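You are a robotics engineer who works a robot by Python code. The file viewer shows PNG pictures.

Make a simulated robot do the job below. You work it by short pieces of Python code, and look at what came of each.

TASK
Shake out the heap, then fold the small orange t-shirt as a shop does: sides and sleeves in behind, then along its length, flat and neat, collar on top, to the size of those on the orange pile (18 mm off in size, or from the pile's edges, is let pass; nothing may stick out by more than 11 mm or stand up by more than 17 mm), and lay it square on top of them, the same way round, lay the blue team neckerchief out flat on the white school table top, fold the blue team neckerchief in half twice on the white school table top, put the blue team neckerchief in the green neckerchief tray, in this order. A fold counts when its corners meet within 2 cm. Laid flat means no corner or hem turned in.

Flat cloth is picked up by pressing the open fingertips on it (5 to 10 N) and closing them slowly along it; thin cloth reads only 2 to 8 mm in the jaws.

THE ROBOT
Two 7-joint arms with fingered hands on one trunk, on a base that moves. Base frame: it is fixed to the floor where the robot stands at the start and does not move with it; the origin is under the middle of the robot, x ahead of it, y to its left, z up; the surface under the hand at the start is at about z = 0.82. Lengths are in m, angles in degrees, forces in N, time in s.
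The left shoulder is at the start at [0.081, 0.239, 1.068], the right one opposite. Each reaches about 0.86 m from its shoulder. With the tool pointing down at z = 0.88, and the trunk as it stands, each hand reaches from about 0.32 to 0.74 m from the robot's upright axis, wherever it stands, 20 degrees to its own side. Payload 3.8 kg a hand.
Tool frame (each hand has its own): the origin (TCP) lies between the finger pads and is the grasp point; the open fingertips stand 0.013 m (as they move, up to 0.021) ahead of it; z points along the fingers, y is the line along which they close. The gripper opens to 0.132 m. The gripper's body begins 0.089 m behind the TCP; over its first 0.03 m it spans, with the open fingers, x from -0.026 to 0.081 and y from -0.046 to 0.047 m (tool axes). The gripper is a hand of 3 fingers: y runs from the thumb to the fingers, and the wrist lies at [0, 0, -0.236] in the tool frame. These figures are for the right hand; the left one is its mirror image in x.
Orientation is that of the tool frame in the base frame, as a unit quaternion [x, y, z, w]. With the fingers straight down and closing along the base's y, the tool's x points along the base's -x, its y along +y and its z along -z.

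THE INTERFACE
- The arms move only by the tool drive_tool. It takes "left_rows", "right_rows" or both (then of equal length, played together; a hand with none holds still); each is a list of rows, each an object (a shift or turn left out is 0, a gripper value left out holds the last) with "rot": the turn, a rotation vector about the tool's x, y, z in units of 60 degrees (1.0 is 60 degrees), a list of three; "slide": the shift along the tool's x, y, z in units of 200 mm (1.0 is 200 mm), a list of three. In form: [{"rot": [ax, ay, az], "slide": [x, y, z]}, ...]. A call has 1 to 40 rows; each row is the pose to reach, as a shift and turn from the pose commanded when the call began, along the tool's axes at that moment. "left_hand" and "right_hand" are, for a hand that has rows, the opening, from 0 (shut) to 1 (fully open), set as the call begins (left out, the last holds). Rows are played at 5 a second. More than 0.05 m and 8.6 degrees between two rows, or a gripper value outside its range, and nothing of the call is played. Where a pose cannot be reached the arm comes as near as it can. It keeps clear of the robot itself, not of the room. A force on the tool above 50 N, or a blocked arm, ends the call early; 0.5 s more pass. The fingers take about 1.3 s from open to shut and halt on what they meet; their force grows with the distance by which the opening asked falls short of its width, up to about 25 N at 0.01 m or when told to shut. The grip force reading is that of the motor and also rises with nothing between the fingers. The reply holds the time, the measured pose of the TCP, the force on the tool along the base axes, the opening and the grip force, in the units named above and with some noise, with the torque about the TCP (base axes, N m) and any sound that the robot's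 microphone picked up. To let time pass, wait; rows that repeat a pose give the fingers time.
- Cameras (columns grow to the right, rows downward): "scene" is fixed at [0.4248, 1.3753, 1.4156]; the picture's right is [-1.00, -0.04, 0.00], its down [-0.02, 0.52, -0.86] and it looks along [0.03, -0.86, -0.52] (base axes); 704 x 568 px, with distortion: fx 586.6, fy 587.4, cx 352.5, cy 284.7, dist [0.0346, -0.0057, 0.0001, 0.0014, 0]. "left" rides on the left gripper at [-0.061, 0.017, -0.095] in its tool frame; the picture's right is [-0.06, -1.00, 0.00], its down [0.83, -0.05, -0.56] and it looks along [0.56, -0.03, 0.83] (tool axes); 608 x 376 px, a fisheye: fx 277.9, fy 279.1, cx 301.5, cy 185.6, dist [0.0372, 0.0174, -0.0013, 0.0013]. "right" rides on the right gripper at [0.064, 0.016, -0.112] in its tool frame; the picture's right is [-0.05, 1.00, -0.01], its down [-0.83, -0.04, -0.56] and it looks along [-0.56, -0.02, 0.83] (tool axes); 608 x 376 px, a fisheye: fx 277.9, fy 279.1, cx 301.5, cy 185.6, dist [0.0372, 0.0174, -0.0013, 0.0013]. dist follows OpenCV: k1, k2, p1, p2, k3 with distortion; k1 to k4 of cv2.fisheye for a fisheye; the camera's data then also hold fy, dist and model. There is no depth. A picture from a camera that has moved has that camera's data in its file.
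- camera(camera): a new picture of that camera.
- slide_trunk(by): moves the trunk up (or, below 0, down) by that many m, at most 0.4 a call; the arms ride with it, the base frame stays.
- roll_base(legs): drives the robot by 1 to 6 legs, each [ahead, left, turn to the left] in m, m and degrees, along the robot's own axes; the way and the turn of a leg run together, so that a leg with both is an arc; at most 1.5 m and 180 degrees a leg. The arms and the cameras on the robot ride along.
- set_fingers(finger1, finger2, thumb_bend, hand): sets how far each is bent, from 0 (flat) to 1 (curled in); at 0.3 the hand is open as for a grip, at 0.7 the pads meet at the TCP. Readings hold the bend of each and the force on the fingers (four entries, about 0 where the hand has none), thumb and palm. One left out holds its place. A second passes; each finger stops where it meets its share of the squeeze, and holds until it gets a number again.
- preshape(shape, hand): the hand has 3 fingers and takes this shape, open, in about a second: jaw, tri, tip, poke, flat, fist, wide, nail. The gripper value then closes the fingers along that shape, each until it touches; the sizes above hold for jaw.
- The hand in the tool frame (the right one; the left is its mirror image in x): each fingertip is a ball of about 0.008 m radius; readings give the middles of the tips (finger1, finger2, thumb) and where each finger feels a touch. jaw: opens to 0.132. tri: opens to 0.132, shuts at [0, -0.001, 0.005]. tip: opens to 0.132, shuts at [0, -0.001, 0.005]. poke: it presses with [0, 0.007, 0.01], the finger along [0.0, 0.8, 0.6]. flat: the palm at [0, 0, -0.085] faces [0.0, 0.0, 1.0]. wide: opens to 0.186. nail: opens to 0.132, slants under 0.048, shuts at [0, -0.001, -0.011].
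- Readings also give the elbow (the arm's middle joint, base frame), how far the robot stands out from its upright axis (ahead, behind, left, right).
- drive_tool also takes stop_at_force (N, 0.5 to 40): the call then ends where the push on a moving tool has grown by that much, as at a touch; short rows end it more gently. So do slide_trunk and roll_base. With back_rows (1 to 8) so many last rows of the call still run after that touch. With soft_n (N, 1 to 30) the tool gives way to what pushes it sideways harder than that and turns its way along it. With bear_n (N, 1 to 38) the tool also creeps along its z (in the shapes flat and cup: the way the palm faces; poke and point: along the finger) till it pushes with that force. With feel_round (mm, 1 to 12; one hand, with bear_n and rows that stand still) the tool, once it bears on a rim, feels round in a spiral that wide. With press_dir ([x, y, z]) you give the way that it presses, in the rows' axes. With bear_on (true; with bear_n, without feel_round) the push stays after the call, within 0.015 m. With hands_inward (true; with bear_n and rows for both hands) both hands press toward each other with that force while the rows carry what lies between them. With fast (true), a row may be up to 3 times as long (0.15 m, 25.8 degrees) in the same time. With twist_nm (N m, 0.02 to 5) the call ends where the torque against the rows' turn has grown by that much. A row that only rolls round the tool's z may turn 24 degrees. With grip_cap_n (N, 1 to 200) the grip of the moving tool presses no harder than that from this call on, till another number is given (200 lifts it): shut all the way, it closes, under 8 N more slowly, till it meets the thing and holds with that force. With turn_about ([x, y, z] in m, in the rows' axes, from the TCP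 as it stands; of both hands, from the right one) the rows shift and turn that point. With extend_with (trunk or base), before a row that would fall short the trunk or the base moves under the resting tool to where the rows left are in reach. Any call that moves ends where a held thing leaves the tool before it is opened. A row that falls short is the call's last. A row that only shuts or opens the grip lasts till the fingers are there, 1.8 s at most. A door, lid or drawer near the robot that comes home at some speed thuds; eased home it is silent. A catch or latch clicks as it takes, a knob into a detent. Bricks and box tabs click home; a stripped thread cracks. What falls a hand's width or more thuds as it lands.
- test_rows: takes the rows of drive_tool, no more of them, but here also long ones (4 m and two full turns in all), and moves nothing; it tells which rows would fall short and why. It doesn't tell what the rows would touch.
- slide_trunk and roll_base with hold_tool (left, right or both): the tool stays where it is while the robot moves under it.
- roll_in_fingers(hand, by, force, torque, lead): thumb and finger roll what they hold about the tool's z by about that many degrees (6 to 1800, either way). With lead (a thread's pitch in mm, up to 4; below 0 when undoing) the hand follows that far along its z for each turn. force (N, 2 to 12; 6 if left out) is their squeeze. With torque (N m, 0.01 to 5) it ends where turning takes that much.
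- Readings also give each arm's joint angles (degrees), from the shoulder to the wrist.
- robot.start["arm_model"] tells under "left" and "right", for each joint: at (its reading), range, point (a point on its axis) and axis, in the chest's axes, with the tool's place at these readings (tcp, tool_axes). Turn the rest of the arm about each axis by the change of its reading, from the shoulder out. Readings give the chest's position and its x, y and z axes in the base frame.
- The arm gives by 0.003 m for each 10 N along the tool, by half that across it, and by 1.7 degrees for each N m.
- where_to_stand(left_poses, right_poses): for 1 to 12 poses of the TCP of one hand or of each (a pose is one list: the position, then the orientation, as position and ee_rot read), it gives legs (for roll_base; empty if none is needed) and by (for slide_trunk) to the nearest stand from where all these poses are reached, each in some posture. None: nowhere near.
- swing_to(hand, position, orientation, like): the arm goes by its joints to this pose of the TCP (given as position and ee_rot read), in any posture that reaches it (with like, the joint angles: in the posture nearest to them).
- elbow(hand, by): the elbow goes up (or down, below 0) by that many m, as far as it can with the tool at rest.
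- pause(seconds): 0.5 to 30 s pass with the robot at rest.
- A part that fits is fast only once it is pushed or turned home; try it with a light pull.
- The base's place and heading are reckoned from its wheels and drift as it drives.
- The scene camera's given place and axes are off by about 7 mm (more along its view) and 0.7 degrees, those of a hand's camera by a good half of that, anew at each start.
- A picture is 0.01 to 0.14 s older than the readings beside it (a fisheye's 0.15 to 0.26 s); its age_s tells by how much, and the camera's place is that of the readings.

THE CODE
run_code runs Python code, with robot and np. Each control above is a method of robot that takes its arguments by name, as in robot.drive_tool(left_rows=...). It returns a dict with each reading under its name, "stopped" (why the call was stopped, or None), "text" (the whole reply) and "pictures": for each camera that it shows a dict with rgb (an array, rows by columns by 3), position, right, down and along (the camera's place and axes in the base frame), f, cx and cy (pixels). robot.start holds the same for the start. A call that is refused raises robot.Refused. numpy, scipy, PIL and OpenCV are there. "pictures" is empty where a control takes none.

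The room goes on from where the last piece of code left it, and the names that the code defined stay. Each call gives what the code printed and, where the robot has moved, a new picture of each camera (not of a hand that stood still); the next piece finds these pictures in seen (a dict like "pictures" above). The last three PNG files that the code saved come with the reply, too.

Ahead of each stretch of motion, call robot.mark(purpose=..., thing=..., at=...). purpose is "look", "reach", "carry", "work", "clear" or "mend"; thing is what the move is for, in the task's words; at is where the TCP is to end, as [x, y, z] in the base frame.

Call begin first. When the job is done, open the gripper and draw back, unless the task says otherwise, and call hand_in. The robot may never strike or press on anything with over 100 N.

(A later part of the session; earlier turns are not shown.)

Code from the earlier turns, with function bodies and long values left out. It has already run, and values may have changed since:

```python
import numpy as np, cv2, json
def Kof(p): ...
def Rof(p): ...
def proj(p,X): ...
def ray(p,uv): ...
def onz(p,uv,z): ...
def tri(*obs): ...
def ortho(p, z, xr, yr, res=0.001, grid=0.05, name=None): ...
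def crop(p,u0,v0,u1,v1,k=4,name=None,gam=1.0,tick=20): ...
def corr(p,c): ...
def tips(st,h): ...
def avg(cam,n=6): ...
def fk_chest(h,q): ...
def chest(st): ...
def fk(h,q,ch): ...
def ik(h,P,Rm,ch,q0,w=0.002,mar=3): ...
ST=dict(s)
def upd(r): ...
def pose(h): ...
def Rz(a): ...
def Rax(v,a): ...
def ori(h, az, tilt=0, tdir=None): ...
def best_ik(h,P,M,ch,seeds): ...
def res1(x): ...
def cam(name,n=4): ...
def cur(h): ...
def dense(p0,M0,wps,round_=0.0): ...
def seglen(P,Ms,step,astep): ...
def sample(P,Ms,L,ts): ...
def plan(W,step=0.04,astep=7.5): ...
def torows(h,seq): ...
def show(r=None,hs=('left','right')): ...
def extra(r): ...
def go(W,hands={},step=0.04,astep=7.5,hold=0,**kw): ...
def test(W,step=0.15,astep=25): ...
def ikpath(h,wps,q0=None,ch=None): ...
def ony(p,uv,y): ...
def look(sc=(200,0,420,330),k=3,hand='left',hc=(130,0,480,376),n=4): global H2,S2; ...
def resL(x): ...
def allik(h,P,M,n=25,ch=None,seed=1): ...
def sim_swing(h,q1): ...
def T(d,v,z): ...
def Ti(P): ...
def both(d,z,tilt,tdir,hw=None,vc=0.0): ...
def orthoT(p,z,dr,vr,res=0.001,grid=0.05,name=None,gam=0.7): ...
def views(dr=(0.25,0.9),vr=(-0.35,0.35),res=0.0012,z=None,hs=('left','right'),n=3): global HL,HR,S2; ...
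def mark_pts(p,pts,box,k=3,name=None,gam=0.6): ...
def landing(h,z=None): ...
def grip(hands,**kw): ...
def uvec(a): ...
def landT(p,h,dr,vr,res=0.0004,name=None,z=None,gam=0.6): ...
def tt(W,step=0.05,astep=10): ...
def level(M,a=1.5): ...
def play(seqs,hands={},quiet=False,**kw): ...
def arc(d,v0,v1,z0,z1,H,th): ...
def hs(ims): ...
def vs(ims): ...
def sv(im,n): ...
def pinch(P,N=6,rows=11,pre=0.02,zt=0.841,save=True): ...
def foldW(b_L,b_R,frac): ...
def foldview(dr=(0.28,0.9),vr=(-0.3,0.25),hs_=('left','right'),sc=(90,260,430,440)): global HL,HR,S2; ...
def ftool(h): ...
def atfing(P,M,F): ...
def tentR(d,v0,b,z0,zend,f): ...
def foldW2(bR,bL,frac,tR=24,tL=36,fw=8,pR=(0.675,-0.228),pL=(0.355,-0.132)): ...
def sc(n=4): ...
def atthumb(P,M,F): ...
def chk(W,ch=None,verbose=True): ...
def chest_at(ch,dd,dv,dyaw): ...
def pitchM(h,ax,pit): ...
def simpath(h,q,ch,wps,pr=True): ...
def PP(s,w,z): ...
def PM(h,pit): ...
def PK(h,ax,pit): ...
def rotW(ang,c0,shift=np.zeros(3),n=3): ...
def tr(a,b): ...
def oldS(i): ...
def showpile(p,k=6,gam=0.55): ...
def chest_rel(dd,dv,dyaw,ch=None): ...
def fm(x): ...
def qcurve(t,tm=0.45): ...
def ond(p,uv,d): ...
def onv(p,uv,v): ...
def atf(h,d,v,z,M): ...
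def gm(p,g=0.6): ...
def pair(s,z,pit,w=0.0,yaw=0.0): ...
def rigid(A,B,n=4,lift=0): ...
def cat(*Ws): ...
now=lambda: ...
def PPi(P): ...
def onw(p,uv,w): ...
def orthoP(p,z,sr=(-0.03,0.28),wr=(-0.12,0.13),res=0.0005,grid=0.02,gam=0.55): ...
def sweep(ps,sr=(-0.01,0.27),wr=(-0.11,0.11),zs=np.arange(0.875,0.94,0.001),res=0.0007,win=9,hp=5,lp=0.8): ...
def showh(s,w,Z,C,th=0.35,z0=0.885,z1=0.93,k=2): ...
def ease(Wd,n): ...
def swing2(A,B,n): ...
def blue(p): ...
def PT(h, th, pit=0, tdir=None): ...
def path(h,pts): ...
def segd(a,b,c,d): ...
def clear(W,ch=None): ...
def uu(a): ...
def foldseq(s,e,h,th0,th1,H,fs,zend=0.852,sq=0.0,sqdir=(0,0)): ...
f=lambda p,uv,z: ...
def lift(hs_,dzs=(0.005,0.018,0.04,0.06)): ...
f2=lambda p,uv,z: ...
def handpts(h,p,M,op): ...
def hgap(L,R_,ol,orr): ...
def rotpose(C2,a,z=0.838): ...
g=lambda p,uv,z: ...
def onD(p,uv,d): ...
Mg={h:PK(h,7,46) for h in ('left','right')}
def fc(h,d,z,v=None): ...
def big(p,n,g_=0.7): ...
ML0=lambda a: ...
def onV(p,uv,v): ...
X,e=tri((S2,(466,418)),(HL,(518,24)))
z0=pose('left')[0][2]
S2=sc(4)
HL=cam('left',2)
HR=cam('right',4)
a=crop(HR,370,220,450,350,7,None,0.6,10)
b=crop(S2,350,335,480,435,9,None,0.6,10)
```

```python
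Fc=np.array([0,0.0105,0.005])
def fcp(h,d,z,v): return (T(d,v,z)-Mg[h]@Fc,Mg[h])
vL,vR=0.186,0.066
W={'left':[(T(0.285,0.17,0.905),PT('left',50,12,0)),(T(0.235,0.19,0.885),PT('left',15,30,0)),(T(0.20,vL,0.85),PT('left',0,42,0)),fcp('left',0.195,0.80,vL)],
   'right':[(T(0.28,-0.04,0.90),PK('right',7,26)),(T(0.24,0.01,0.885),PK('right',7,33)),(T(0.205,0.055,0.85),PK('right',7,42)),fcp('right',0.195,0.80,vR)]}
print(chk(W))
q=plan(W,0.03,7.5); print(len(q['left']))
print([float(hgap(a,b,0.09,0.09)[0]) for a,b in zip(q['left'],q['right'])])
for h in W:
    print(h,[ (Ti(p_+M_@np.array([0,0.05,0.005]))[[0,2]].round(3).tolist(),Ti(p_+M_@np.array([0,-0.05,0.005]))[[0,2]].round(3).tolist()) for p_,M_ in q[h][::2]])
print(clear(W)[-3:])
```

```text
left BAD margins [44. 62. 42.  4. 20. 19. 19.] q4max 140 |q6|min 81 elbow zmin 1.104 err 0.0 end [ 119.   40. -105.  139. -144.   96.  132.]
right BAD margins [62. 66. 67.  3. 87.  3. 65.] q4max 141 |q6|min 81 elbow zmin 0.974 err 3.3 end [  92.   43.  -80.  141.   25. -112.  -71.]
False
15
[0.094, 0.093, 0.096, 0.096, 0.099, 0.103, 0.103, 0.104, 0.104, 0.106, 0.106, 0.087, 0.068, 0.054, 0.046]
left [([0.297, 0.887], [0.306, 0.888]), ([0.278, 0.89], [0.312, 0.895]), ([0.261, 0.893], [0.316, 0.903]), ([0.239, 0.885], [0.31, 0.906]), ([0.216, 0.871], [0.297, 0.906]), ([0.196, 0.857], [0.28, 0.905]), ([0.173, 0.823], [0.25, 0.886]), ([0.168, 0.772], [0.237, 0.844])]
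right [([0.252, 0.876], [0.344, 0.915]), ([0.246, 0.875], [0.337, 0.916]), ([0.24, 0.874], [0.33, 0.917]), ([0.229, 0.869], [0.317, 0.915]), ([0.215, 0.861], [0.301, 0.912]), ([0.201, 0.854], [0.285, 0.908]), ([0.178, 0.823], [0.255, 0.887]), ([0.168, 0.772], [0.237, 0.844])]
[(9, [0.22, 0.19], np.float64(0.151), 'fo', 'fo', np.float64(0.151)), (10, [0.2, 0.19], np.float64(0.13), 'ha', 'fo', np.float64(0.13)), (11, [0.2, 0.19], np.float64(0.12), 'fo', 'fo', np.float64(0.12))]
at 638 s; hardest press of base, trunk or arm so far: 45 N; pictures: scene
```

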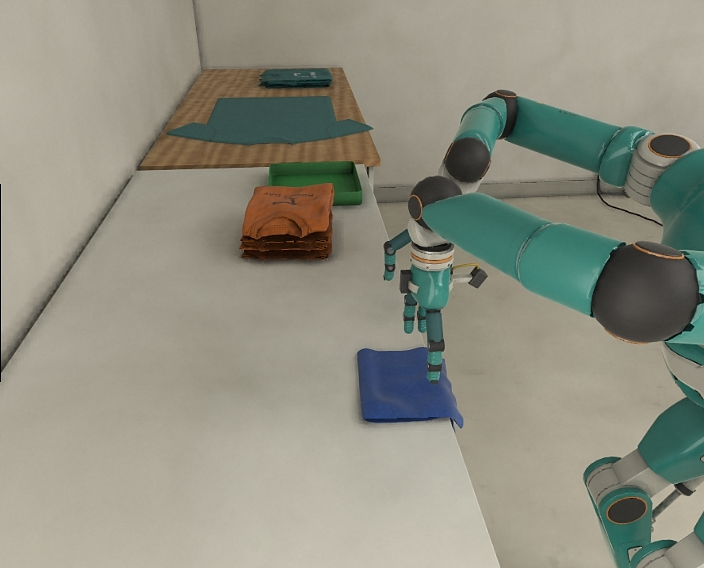

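```python
W={'left':[(T(0.295,0.17,0.905),PT('left',50,10,0)),(T(0.265,0.192,0.888),PT('left',15,26,0)),(T(0.24,vL+0.003,0.85),PT('left',0,38,0)),fcp('left',0.228,0.798,vL)],
   'right':[(T(0.288,-0.035,0.90),PK('right',7,24)),(T(0.265,0.015,0.885),PK('right',7,30)),(T(0.24,0.058,0.85),PK('right',7,38)),fcp('right',0.228,0.798,vR)]}
print(chk(W))
q=plan(W,0.03,7.5); print(len(q['left']))
print([float(hgap(a,b,0.11,0.11)[0]) for a,b in zip(q['left'],q['right'])])
for h in W:
    print(h,[ (Ti(p_+M_@np.array([0,0.063,0.005]))[[0,2]].round(3).tolist(),Ti(p_+M_@np.array([0,-0.063,0.005]))[[0,2]].round(3).tolist()) for p_,M_ in q[h][::2]+q[h][-1:]])
print(clear(W)[-3:])
```

```text
left ok margins [45. 62. 45. 10. 19. 23. 20.] q4max 134 |q6|min 79 elbow zmin 1.096 err 0.0 end [ 117.   44. -102.  134. -145.   92.  125.]
right ok margins [61. 69. 59.  8. 87. 14. 65.] q4max 136 |q6|min 82 elbow zmin 1.027 err 0.0 end [ 102.   46.  -88.  136.   30. -101.  -66.]
True
15
[0.084, 0.082, 0.084, 0.084, 0.086, 0.09, 0.092, 0.096, 0.098, 0.1, 0.103, 0.084, 0.066, 0.054, 0.046]
left [([0.297, 0.886], [0.309, 0.888]), ([0.279, 0.89], [0.322, 0.896]), ([0.262, 0.892], [0.332, 0.904]), ([0.244, 0.884], [0.335, 0.908]), ([0.226, 0.87], [0.33, 0.909]), ([0.212, 0.856], [0.322, 0.91]), ([0.197, 0.818], [0.3, 0.891]), ([0.192, 0.76], [0.279, 0.851]), ([0.192, 0.76], [0.279, 0.851])]
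right [([0.241, 0.872], [0.357, 0.919]), ([0.237, 0.871], [0.353, 0.92]), ([0.234, 0.87], [0.349, 0.921]), ([0.228, 0.865], [0.342, 0.919]), ([0.22, 0.857], [0.332, 0.916]), ([0.213, 0.849], [0.322, 0.912]), ([0.198, 0.816], [0.299, 0.891]), ([0.192, 0.76], [0.279, 0.851]), ([0.192, 0.76], [0.279, 0.851])]
[(9, [0.25, 0.19], np.float64(0.148), 'fo', 'fo', np.float64(0.148)), (10, [0.24, 0.19], np.float64(0.13), 'fo', 'fo', np.float64(0.13)), (11, [0.23, 0.19], np.float64(0.12), 'fo', 'fo', np.float64(0.12))]
at 638 s; hardest press of base, trunk or arm so far: 45 N; pictures: scene
```

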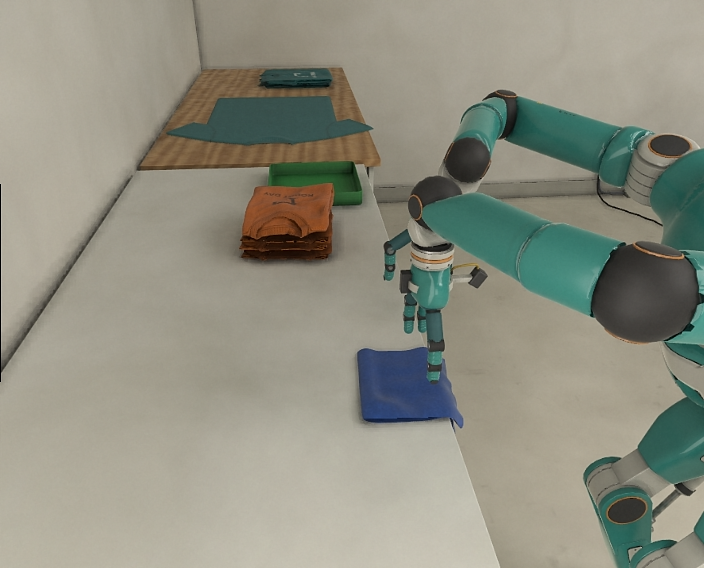

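```python
vL,vR=0.188,0.065
W['left'][-1]=fcp('left',0.228,0.798,vL); W['right'][-1]=fcp('right',0.228,0.798,vR)
robot.mark(purpose='reach',thing='blue team neckerchief',at=list(T(0.235,0.126,0.81)))
r=go(W,{'right':0.125,'left':0.125},step=0.03)
if not r['stopped']:
    for h in ('left','right'):
        r=upd(robot.set_fingers(finger1=0.69,finger2=0.69,thumb_bend=0.22,hand=h))
    for h in ('left','right'): print(h,ST[h+'_bend'],[Ti(t).round(3).tolist() for t in tips(ST,h)])
S2=sc(3); HL=cam('left',3); HR=cam('right',3)
big(HL,'b.png',0.6);big(HR,'c.png',0.6)
crop(S2,350,320,520,460,6,'a.png',0.6,10);
```

```text
> left joints allow a turn about the tool's z of: [350.0, -80.0]
  > right joints allow a turn about the tool's z of: [290.0, -170.0]
  > hardest press of base, trunk or arm so far: 45 N
  > stops so far: 1
left [0.2595 0.7067 0.8086] z [ 0.71  0.09 -0.7 ] y [-0.69 -0.08 -0.72] w 0.1245 gf 0.0 F [0.0, -0.2, 0.0] q [116.7, 43.9, -102.9, 134.4, -145.5, 91.3, 124.8]
right [0.2751 0.5856 0.8081] z [ 0.72  0.09 -0.69] y [-0.69 -0.08 -0.72] w 0.1254 gf 0.1 F [0.0, 0.3, 0.1] q [101.6, 46.2, -88.9, 135.6, 29.1, -101.0, -65.6]
left [0.69, 0.69, 0.31] [[0.228, 0.2, 0.798], [0.229, 0.176, 0.797], [0.29, 0.187, 0.871]]
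right [0.67, 0.67, 0.29] [[0.228, 0.054, 0.795], [0.228, 0.077, 0.795], [0.291, 0.065, 0.87]]
at 644 s; hardest press of base, trunk or arm so far: 45 N; pictures: scene, right, left, b.png, c.png, a.png
```

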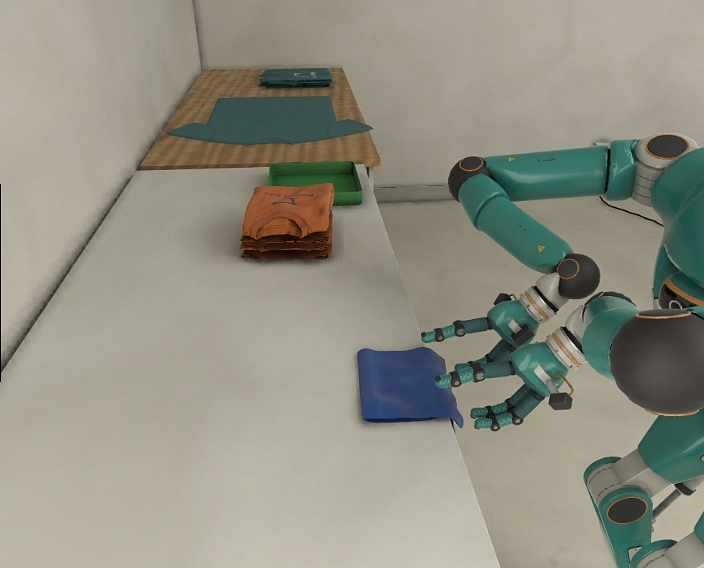

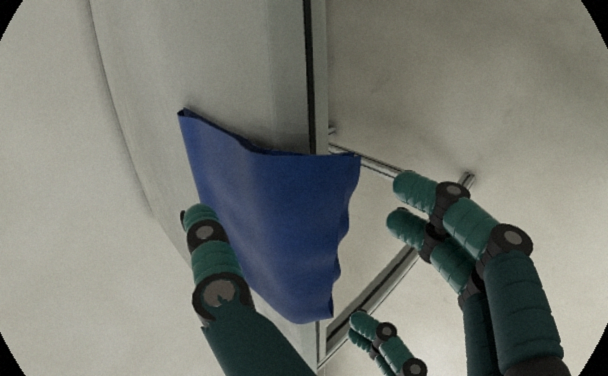

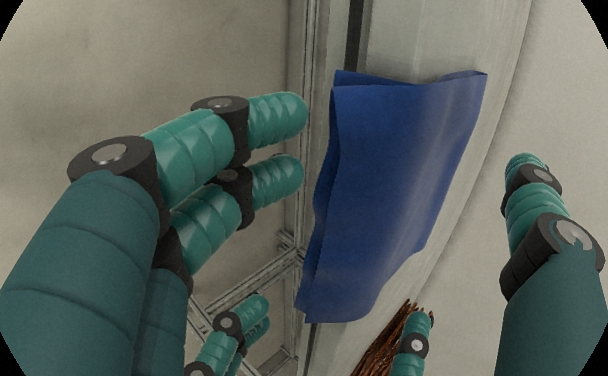

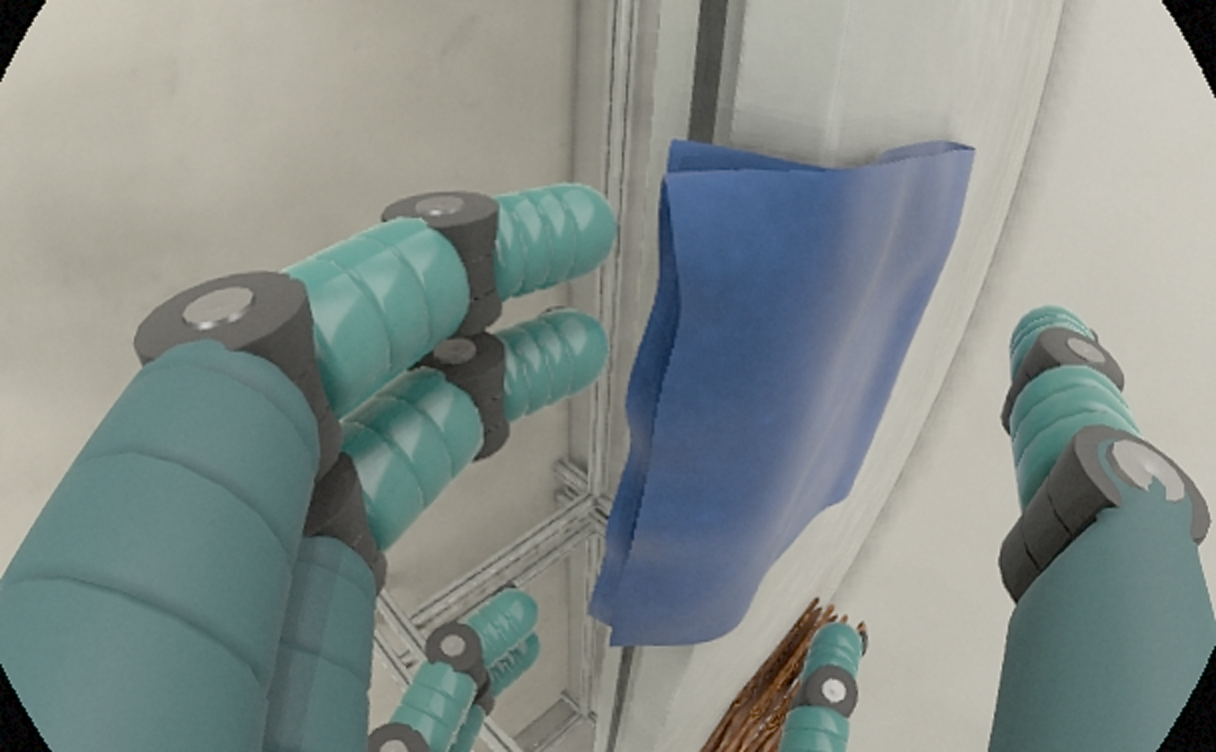

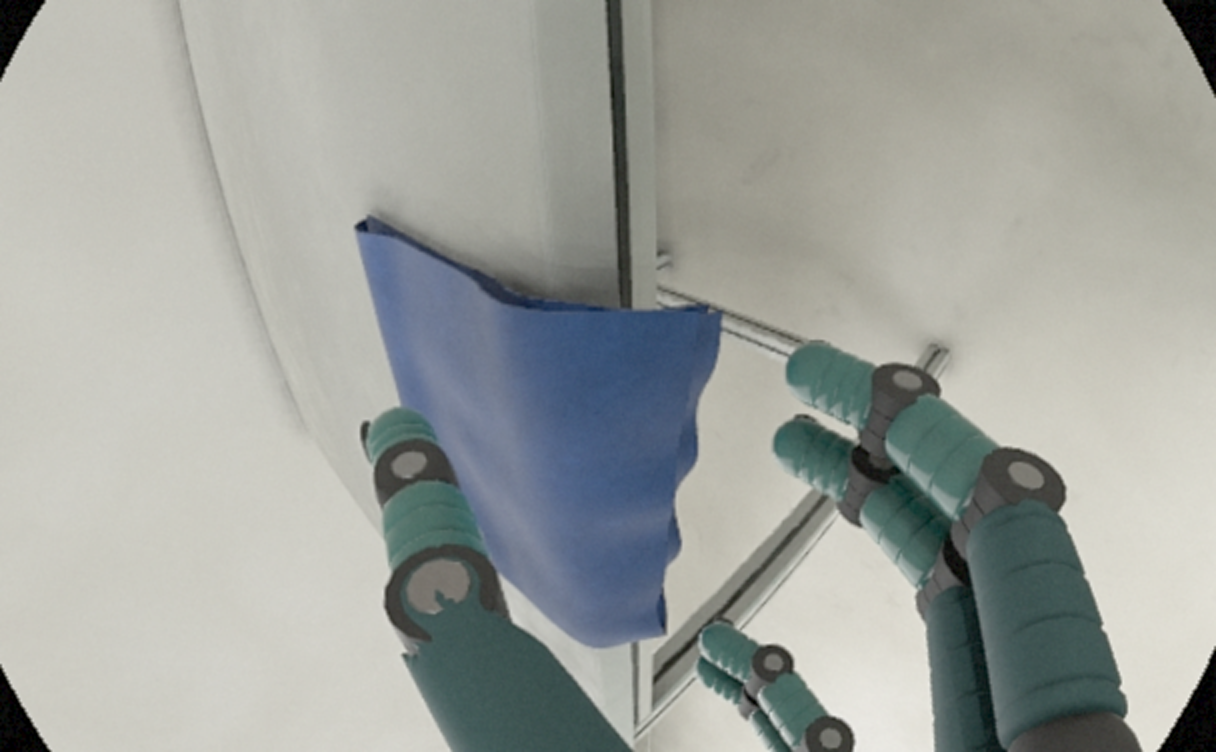

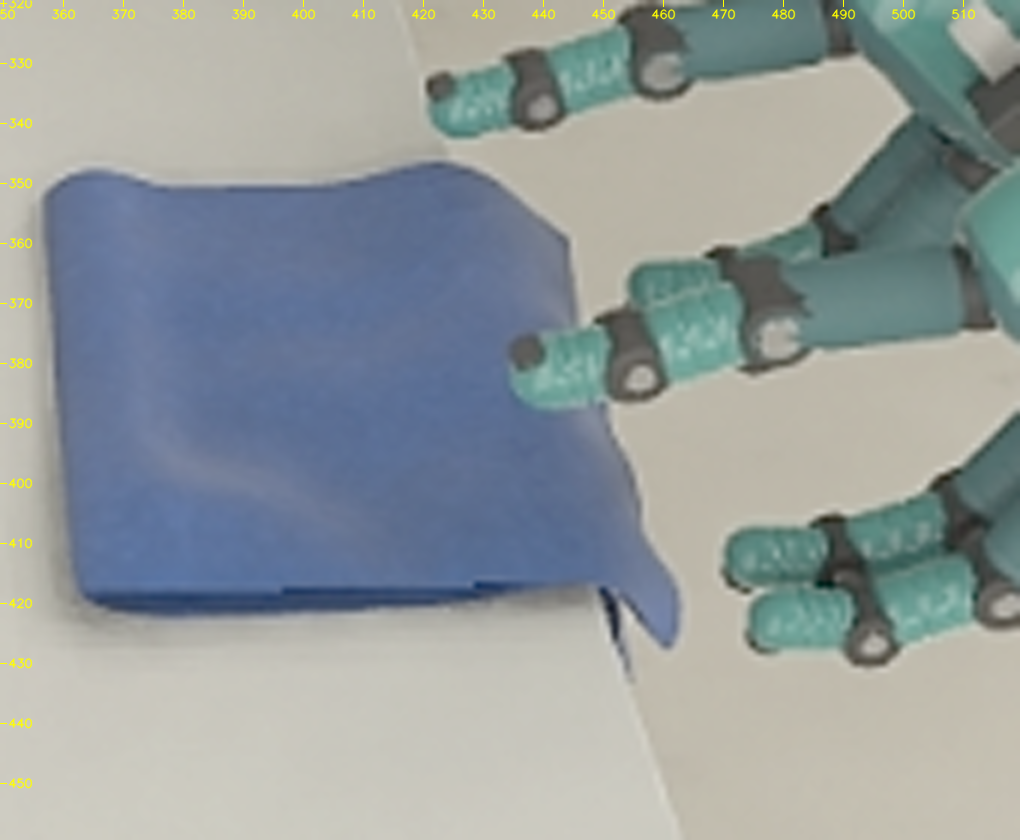

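```python
for nm,pp in [('L lower',[(S2,(454.7,433)),(HL,(336.3,70))]),('L upper',[(S2,(460.5,427.3)),(HL,(333,87))]),('R upper',[(S2,(444,359)),(HR,(360,157.5)),(HL,(305,322))]),('R lower',[(HR,(352,153.5)),(HL,(294.5,307))])]:
    X,e=tri(*pp); print(nm,Ti(X).round(4),e)
for h,p_ in (('left',HL),('right',HR)):
    print(h,[np.array(proj(p_,t)).ravel().round(0) for t in tips(ST,h)])
print('tip by tri', Ti(tri((S2,(478.5,423.5)),(HL,(286,114)))[0]).round(4))
a=crop(HL,280,55,400,335,4,None,0.45,10); b=crop(HR,290,135,420,335,5,None,0.45,10)
sv(hs([a,b]),'a.png')
# lower hem along its length, taken on a few planes v
for uv in [(331,110),(329,135),(324,160),(317,185),(313,205),(314,222)]:
    print(uv,[onD(HL,uv,d_).round(3).tolist() for d_ in (0.258,0.266)])
```

```text
L lower [0.2686 0.2079 0.79  ] [0.0017, 0.0017]
L upper [0.2592 0.2029 0.7961] [0.0015, 0.0015]
R upper [0.2468 0.0425 0.7996] [0.0022, 0.0038, 0.0026]
R lower [0.2527 0.0475 0.7883] [0.0021, 0.0021]
left [array([280., 115.]), array([279., 174.]), array([519., 172.])]
right [array([387., 186.]), array([382., 222.]), array([192., 218.])]
tip by tri [0.2312 0.1986 0.7983]
(331, 110) [[0.258, 0.194, 0.796], [0.266, 0.191, 0.79]]
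(329, 135) [[0.258, 0.183, 0.796], [0.266, 0.179, 0.79]]
(324, 160) [[0.258, 0.17, 0.794], [0.266, 0.165, 0.788]]
(317, 185) [[0.258, 0.155, 0.792], [0.266, 0.148, 0.785]]
(313, 205) [[0.258, 0.142, 0.79], [0.266, 0.134, 0.784]]
(314, 222) [[0.258, 0.132, 0.792], [0.266, 0.122, 0.785]]
at 644 s; hardest press of base, trunk or arm so far: 45 N; pictures: a.png
```

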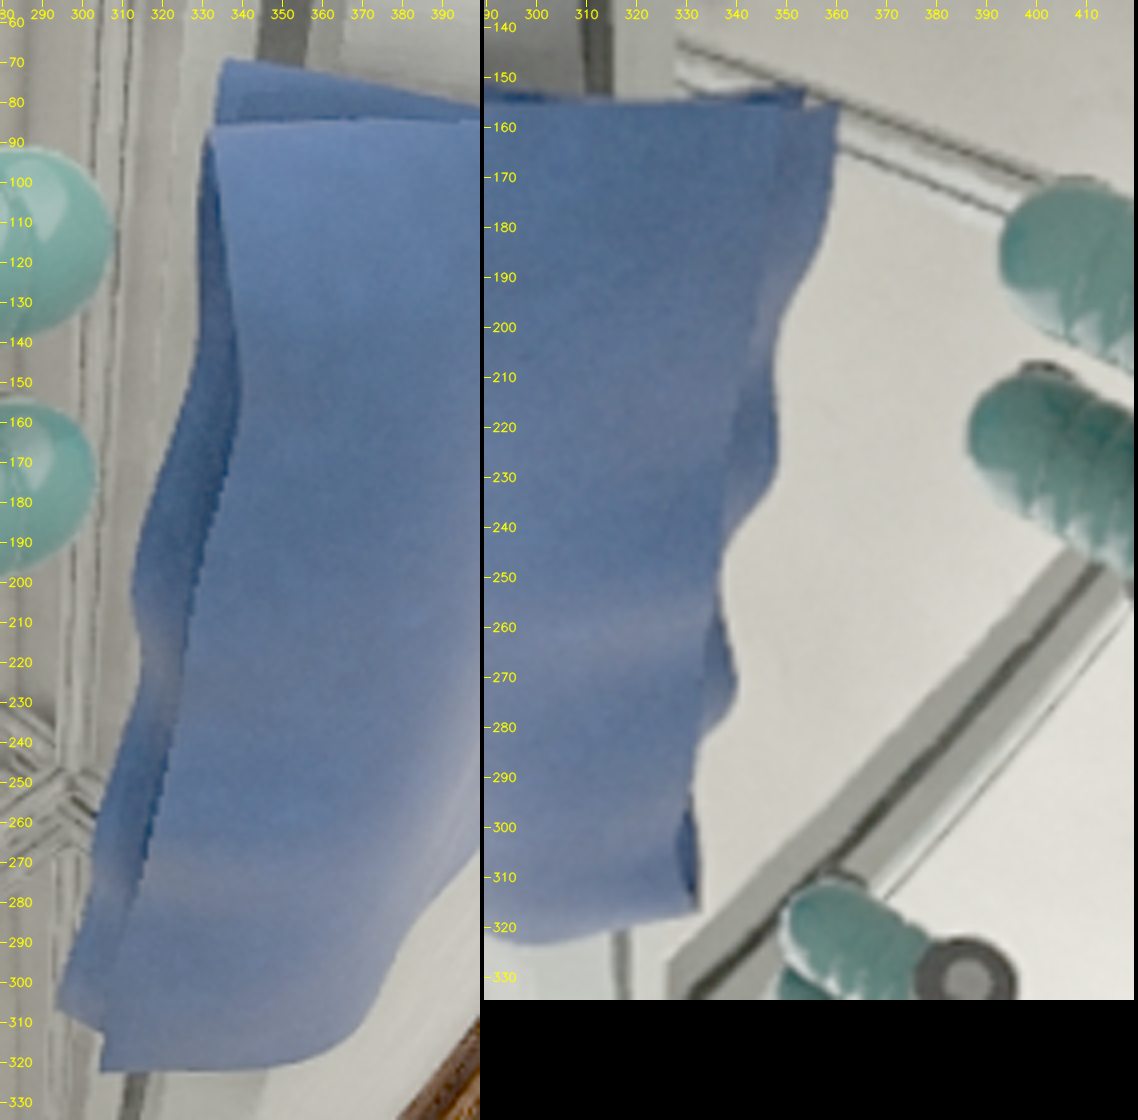

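```python
print(onV(HL,(294.5,307),0.046), onV(HL,(305,322),0.044))
for h in ('left','right'): print(h,ST[h+'_bend'])
W={'left':[fc('left',0.236,0.780,vL),fc('left',0.25,0.774,vL),fc('left',0.2735,0.774,vL)],
   'right':[fc('right',0.233,0.778,vR),fc('right',0.247,0.772,vR),fc('right',0.272,0.772,vR)]}
if chk(W):
    robot.mark(purpose='reach',thing='blue team neckerchief',at=list(T(0.275,0.126,0.785)))
    r=go(W,step=0.012,stop_at_force=5)
    print(r['stopped'])
for h in ('left','right'): print(h,ST[h+'_bend'],[Ti(t).round(3).tolist() for t in tips(ST,h)])
S2=sc(3); HL=cam('left',3); HR=cam('right',3)
big(HL,'b.png',0.55);big(HR,'c.png',0.55)
crop(S2,350,320,520,460,6,'a.png',0.6,10);
```

```text
[0.2516 0.046  0.7865] [0.249  0.044  0.8002]
left [0.69, 0.69, 0.31]
right [0.67, 0.67, 0.29]
left ok margins [55. 66. 42. 14. 15. 27. 48.] q4max 130 |q6|min 83 elbow zmin 1.085 err 0.0 end [ 115.   44. -105.  125. -148.   83.  121.]
right ok margins [ 69.  70.  56.  12. 137.  18. 102.] q4max 132 |q6|min 92 elbow zmin 1.021 err 0.0 end [101.  48. -90. 127.  27. -92. -70.]
  > left joints allow a turn about the tool's z of: [340.0, -80.0]
  > right joints allow a turn about the tool's z of: [290.0, -160.0]
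  > hardest press of base, trunk or arm so far: 45 N
  > stops so far: 1
left [0.3046 0.7127 0.7851] z [ 0.72  0.09 -0.69] y [-0.69 -0.09 -0.72] w 0.0825 gf 0.1 F [-0.3, 0.3, -0.6] q [115.3, 44.6, -104.6, 125.6, -148.2, 83.5, 120.7]
right [0.319  0.5892 0.7855] z [ 0.71  0.09 -0.69] y [-0.69 -0.08 -0.72] w 0.0836 gf 0.1 F [0.0, -0.3, 0.1] q [100.9, 47.9, -89.6, 127.3, 27.5, -92.1, -70.0]
None
left [0.69, 0.69, 0.31] [[0.274, 0.2, 0.775], [0.274, 0.177, 0.774], [0.336, 0.188, 0.848]]
right [0.69, 0.69, 0.25] [[0.272, 0.052, 0.775], [0.273, 0.075, 0.775], [0.335, 0.063, 0.849]]
at 647 s; hardest press of base, trunk or arm so far: 45 N; pictures: scene, right, left, b.png, c.png, a.png
```

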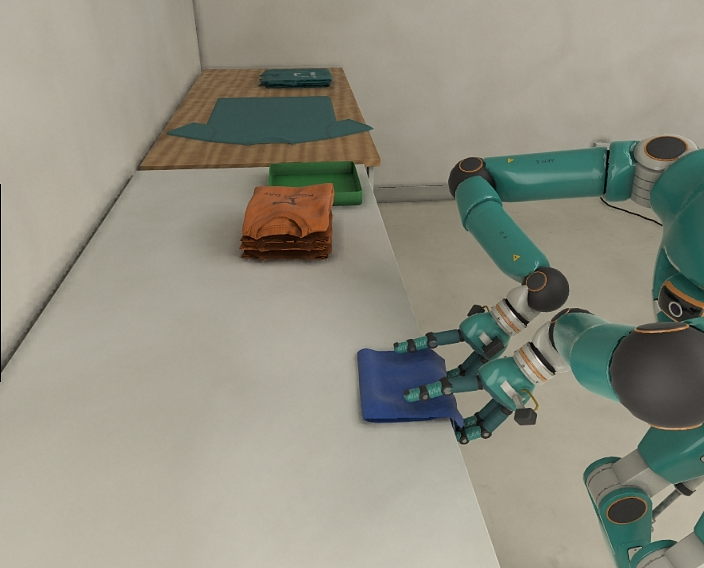

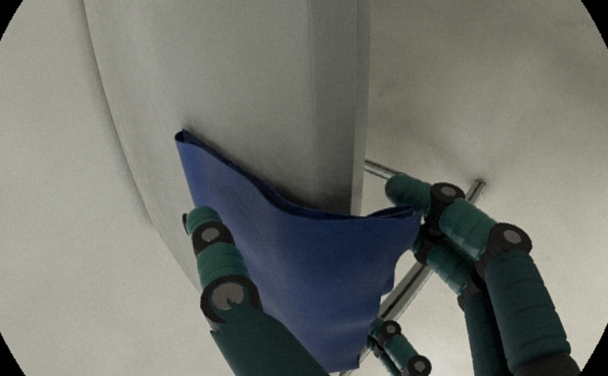

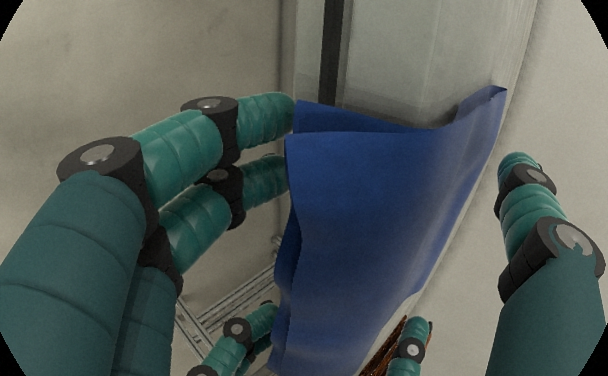

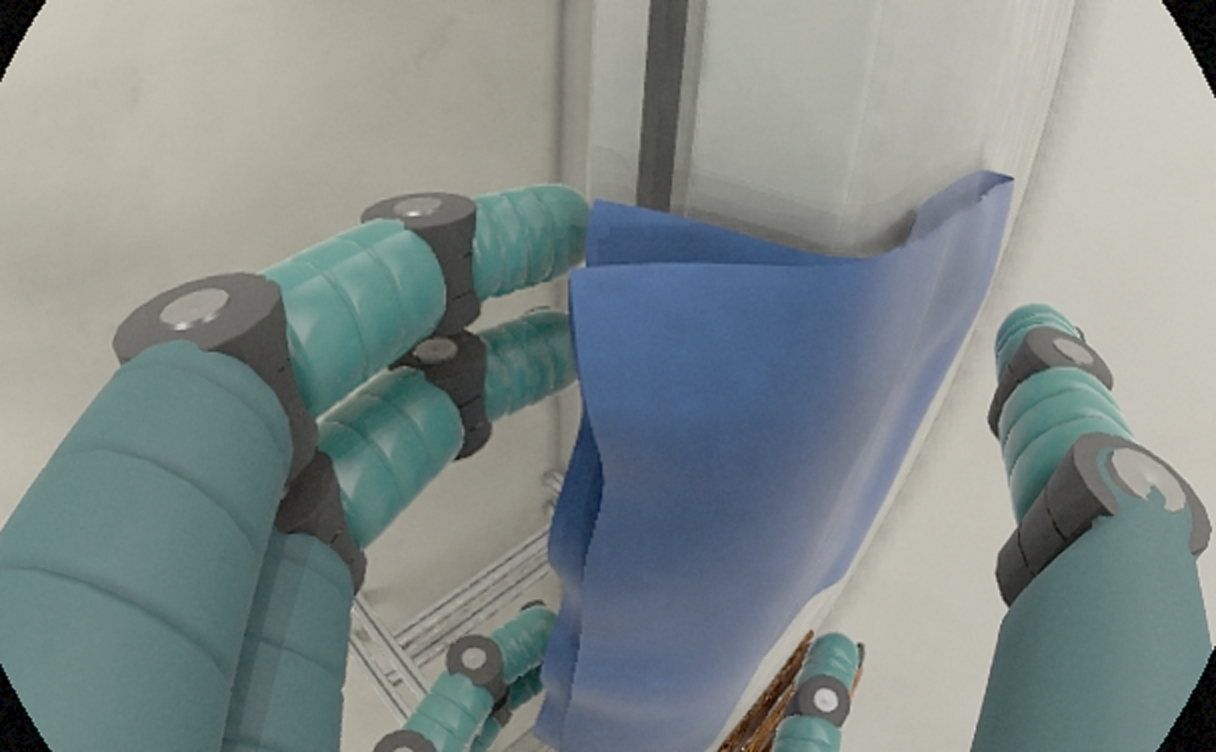

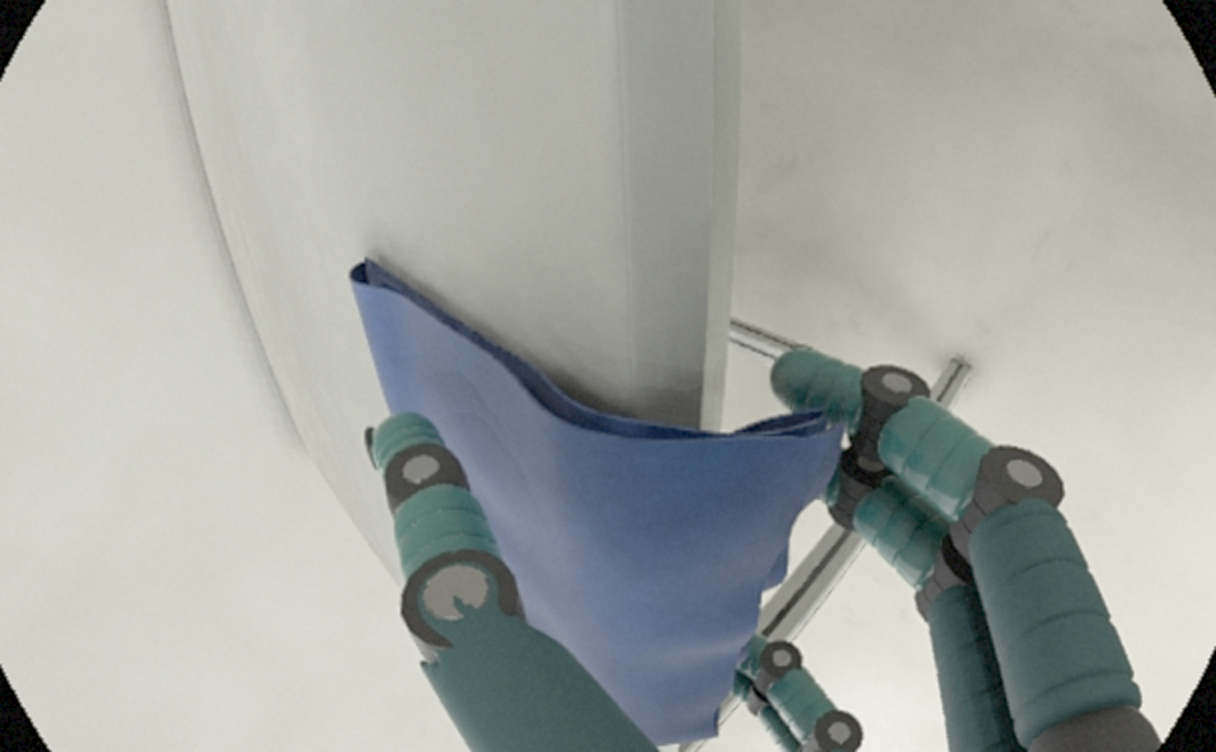

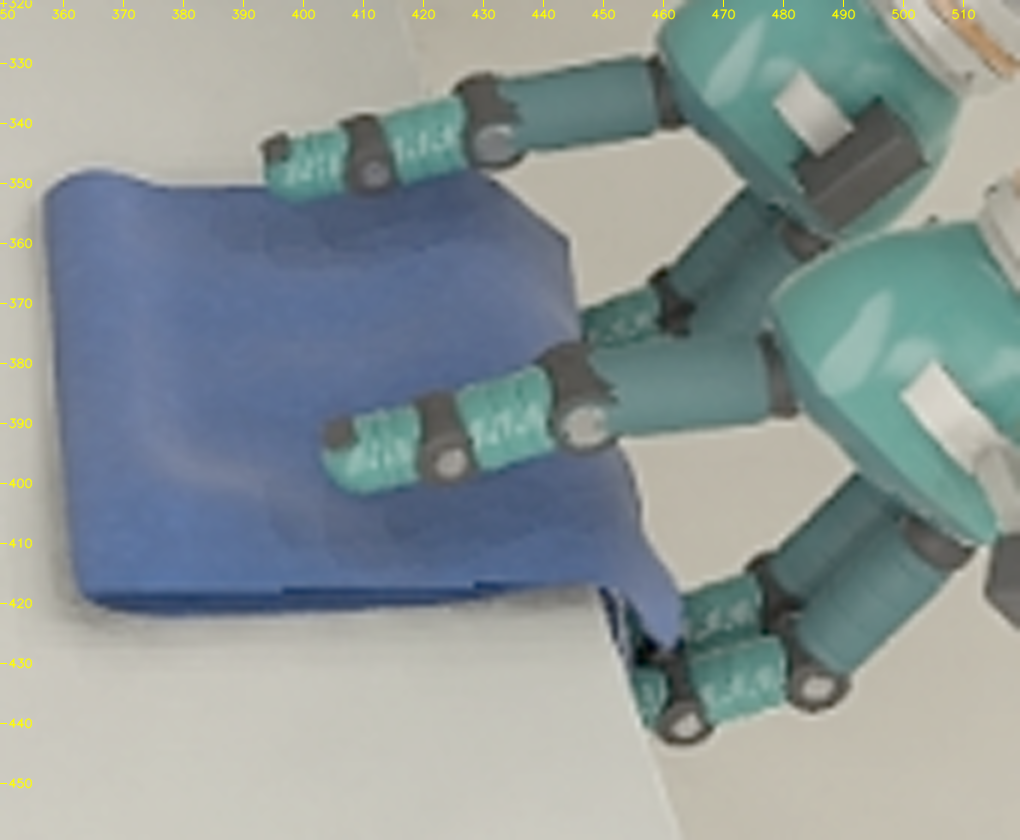

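```python
for h,p_ in (('left',HL),('right',HR)):
    print(h,[np.array(proj(p_,t)).ravel().round(0) for t in tips(ST,h)], Ti(p_['position']).round(3))
print('L table lower edge',g(HL,(352,50),0.798),'top edge',g(HL,(432,50),0.823),'frame low',[g(HL,(295,50),z_).round(3) for z_ in (0.778,0.773,0.768)],'frame top',g(HL,(323,50),0.793).round(3))
print('R table lower edge',g(HR,(357,100),0.798),'top edge',g(HR,(310,100),0.823))
print('R cloth edge: top layer at table edge',g(HR,(305,217),0.832).round(3),'bottom',g(HR,(318,209),0.824).round(3),'far',g(HR,(183,129),0.825).round(3))
print('R corners',[onD(HR,uv,d_).round(3) for uv,d_ in (((411,205.5),0.253),((421,213),0.247))])
print('L corners',[onV(HL,uv,v_).round(3) for uv,v_ in (((297.5,100),0.208),((285,134),0.203))], [onD(HL,uv,d_).round(3) for uv,d_ in (((297.5,100),0.266),((285,134),0.257))])
a=crop(HL,220,70,340,230,6,None,0.45,10); b=crop(HR,340,160,470,300,7,None,0.45,10)
sv(hs([a,b]),'a.png')
```

```text
left [array([271., 115.]), array([271., 174.]), array([514., 171.])] [0.217 0.231 0.842]
right [array([393., 187.]), array([386., 222.]), array([195., 219.])] [ 0.223 -0.021  0.879]
L table lower edge [0.2819 0.2236 0.798 ] top edge [0.2725 0.2281 0.823 ] frame low [array([0.28 , 0.221, 0.778]), array([0.285, 0.22 , 0.773]), array([0.29 , 0.22 , 0.768])] frame top [0.276 0.223 0.793]
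R table lower edge [0.2799 0.0069 0.798 ] top edge [0.2787 0.0013 0.823 ]
R cloth edge: top layer at table edge [0.274 0.036 0.832] bottom [0.275 0.038 0.824] far [0.392 0.037 0.825]
R corners [array([0.253, 0.041, 0.797]), array([0.247, 0.038, 0.802])]
L corners [array([0.274, 0.208, 0.787]), array([0.262, 0.203, 0.794])] [array([0.266, 0.211, 0.794]), array([0.257, 0.206, 0.799])]
at 647 s; hardest press of base, trunk or arm so far: 45 N; pictures: a.png
```

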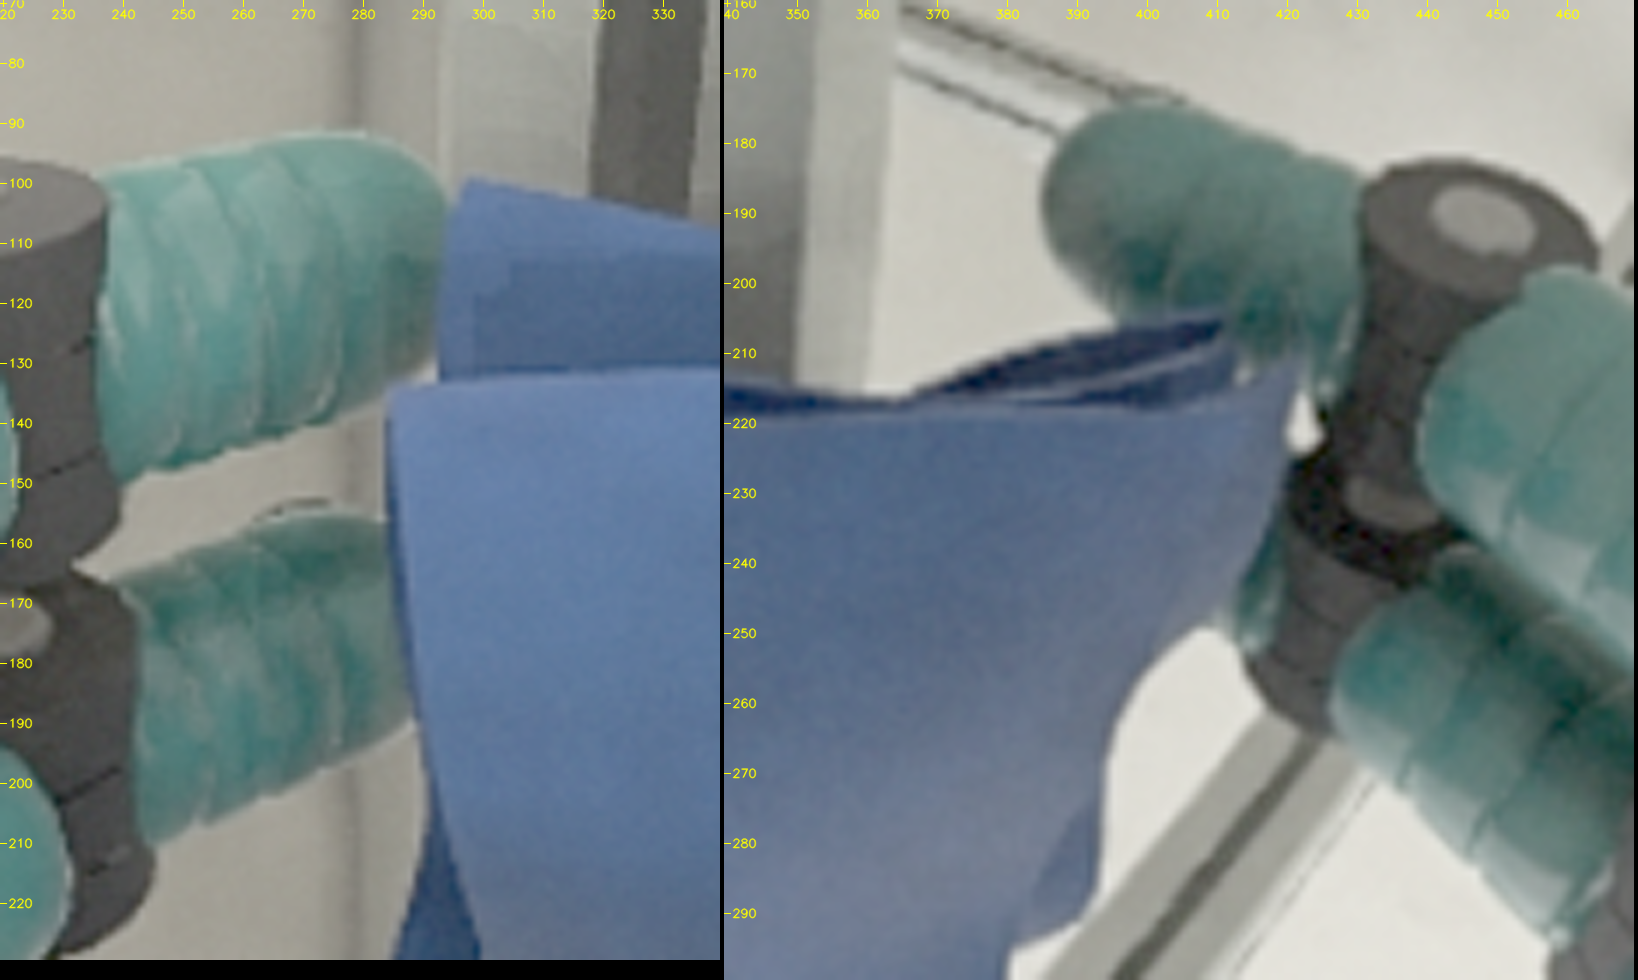

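```python
PL=[(0.277,0.775),(0.2765,0.782),(0.273,0.786),(0.267,0.790),(0.2625,0.796),(0.258,0.803),(0.2555,0.811),(0.256,0.819),(0.262,0.826)]
PR=[(0.272,0.775),(0.271,0.782),(0.269,0.786),(0.266,0.790),(0.2635,0.796),(0.261,0.803),(0.259,0.811),(0.259,0.819),(0.263,0.826)]
seq={'left':[fc('left',d_,z_,vL) for d_,z_ in PL],'right':[fc('right',d_,z_,vR-0.001) for d_,z_ in PR]}
if chk(seq):
    robot.mark(purpose='reach',thing='blue team neckerchief',at=list(T(0.266,0.126,0.837)))
    r=play(seq,stop_at_force=5)
    print(r['stopped'])
for h in ('left','right'): print(h,ST[h+'_bend'],[Ti(t).round(3).tolist() for t in tips(ST,h)])
S2=sc(3); HL=cam('left',3); HR=cam('right',3)
big(HL,'b.png',0.55);big(HR,'c.png',0.55)
crop(S2,350,320,520,460,6,'a.png',0.6,10);
```

```text
left ok margins [49. 69. 44. 13. 19. 29. 51.] q4max 131 |q6|min 86 elbow zmin 1.103 err 0.0 end [ 121.   48. -101.  131. -141.   86.  119.]
right ok margins [ 64.  72.  59.  12. 129.  19. 101.] q4max 132 |q6|min 95 elbow zmin 1.037 err 0.0 end [106.  50. -85. 132.  35. -96. -71.]
  > left joints allow a turn about the tool's z of: [340.0, -90.0]
  > right joints allow a turn about the tool's z of: [310.0, -160.0]
  > hardest press of base, trunk or arm so far: 45 N
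  > stops so far: 1
left [0.2919 0.7103 0.8372] z [ 0.72  0.09 -0.69] y [-0.69 -0.08 -0.72] w 0.0825 gf 0.0 F [-0.1, 0.2, -0.1] q [120.7, 47.4, -100.5, 131.1, -140.9, 86.4, 119.4]
right [0.3088 0.5886 0.8368] z [ 0.71  0.09 -0.69] y [-0.69 -0.09 -0.72] w 0.0832 gf 0.0 F [0.5, -0.1, -0.1] q [106.2, 49.9, -85.7, 132.3, 35.3, -95.9, -70.2]
None
left [0.69, 0.69, 0.31] [[0.261, 0.199, 0.827], [0.261, 0.176, 0.826], [0.323, 0.187, 0.901]]
right [0.69, 0.69, 0.31] [[0.262, 0.053, 0.827], [0.263, 0.076, 0.826], [0.325, 0.064, 0.901]]
at 650 s; hardest press of base, trunk or arm so far: 45 N; pictures: scene, right, left, b.png, c.png, a.png
```

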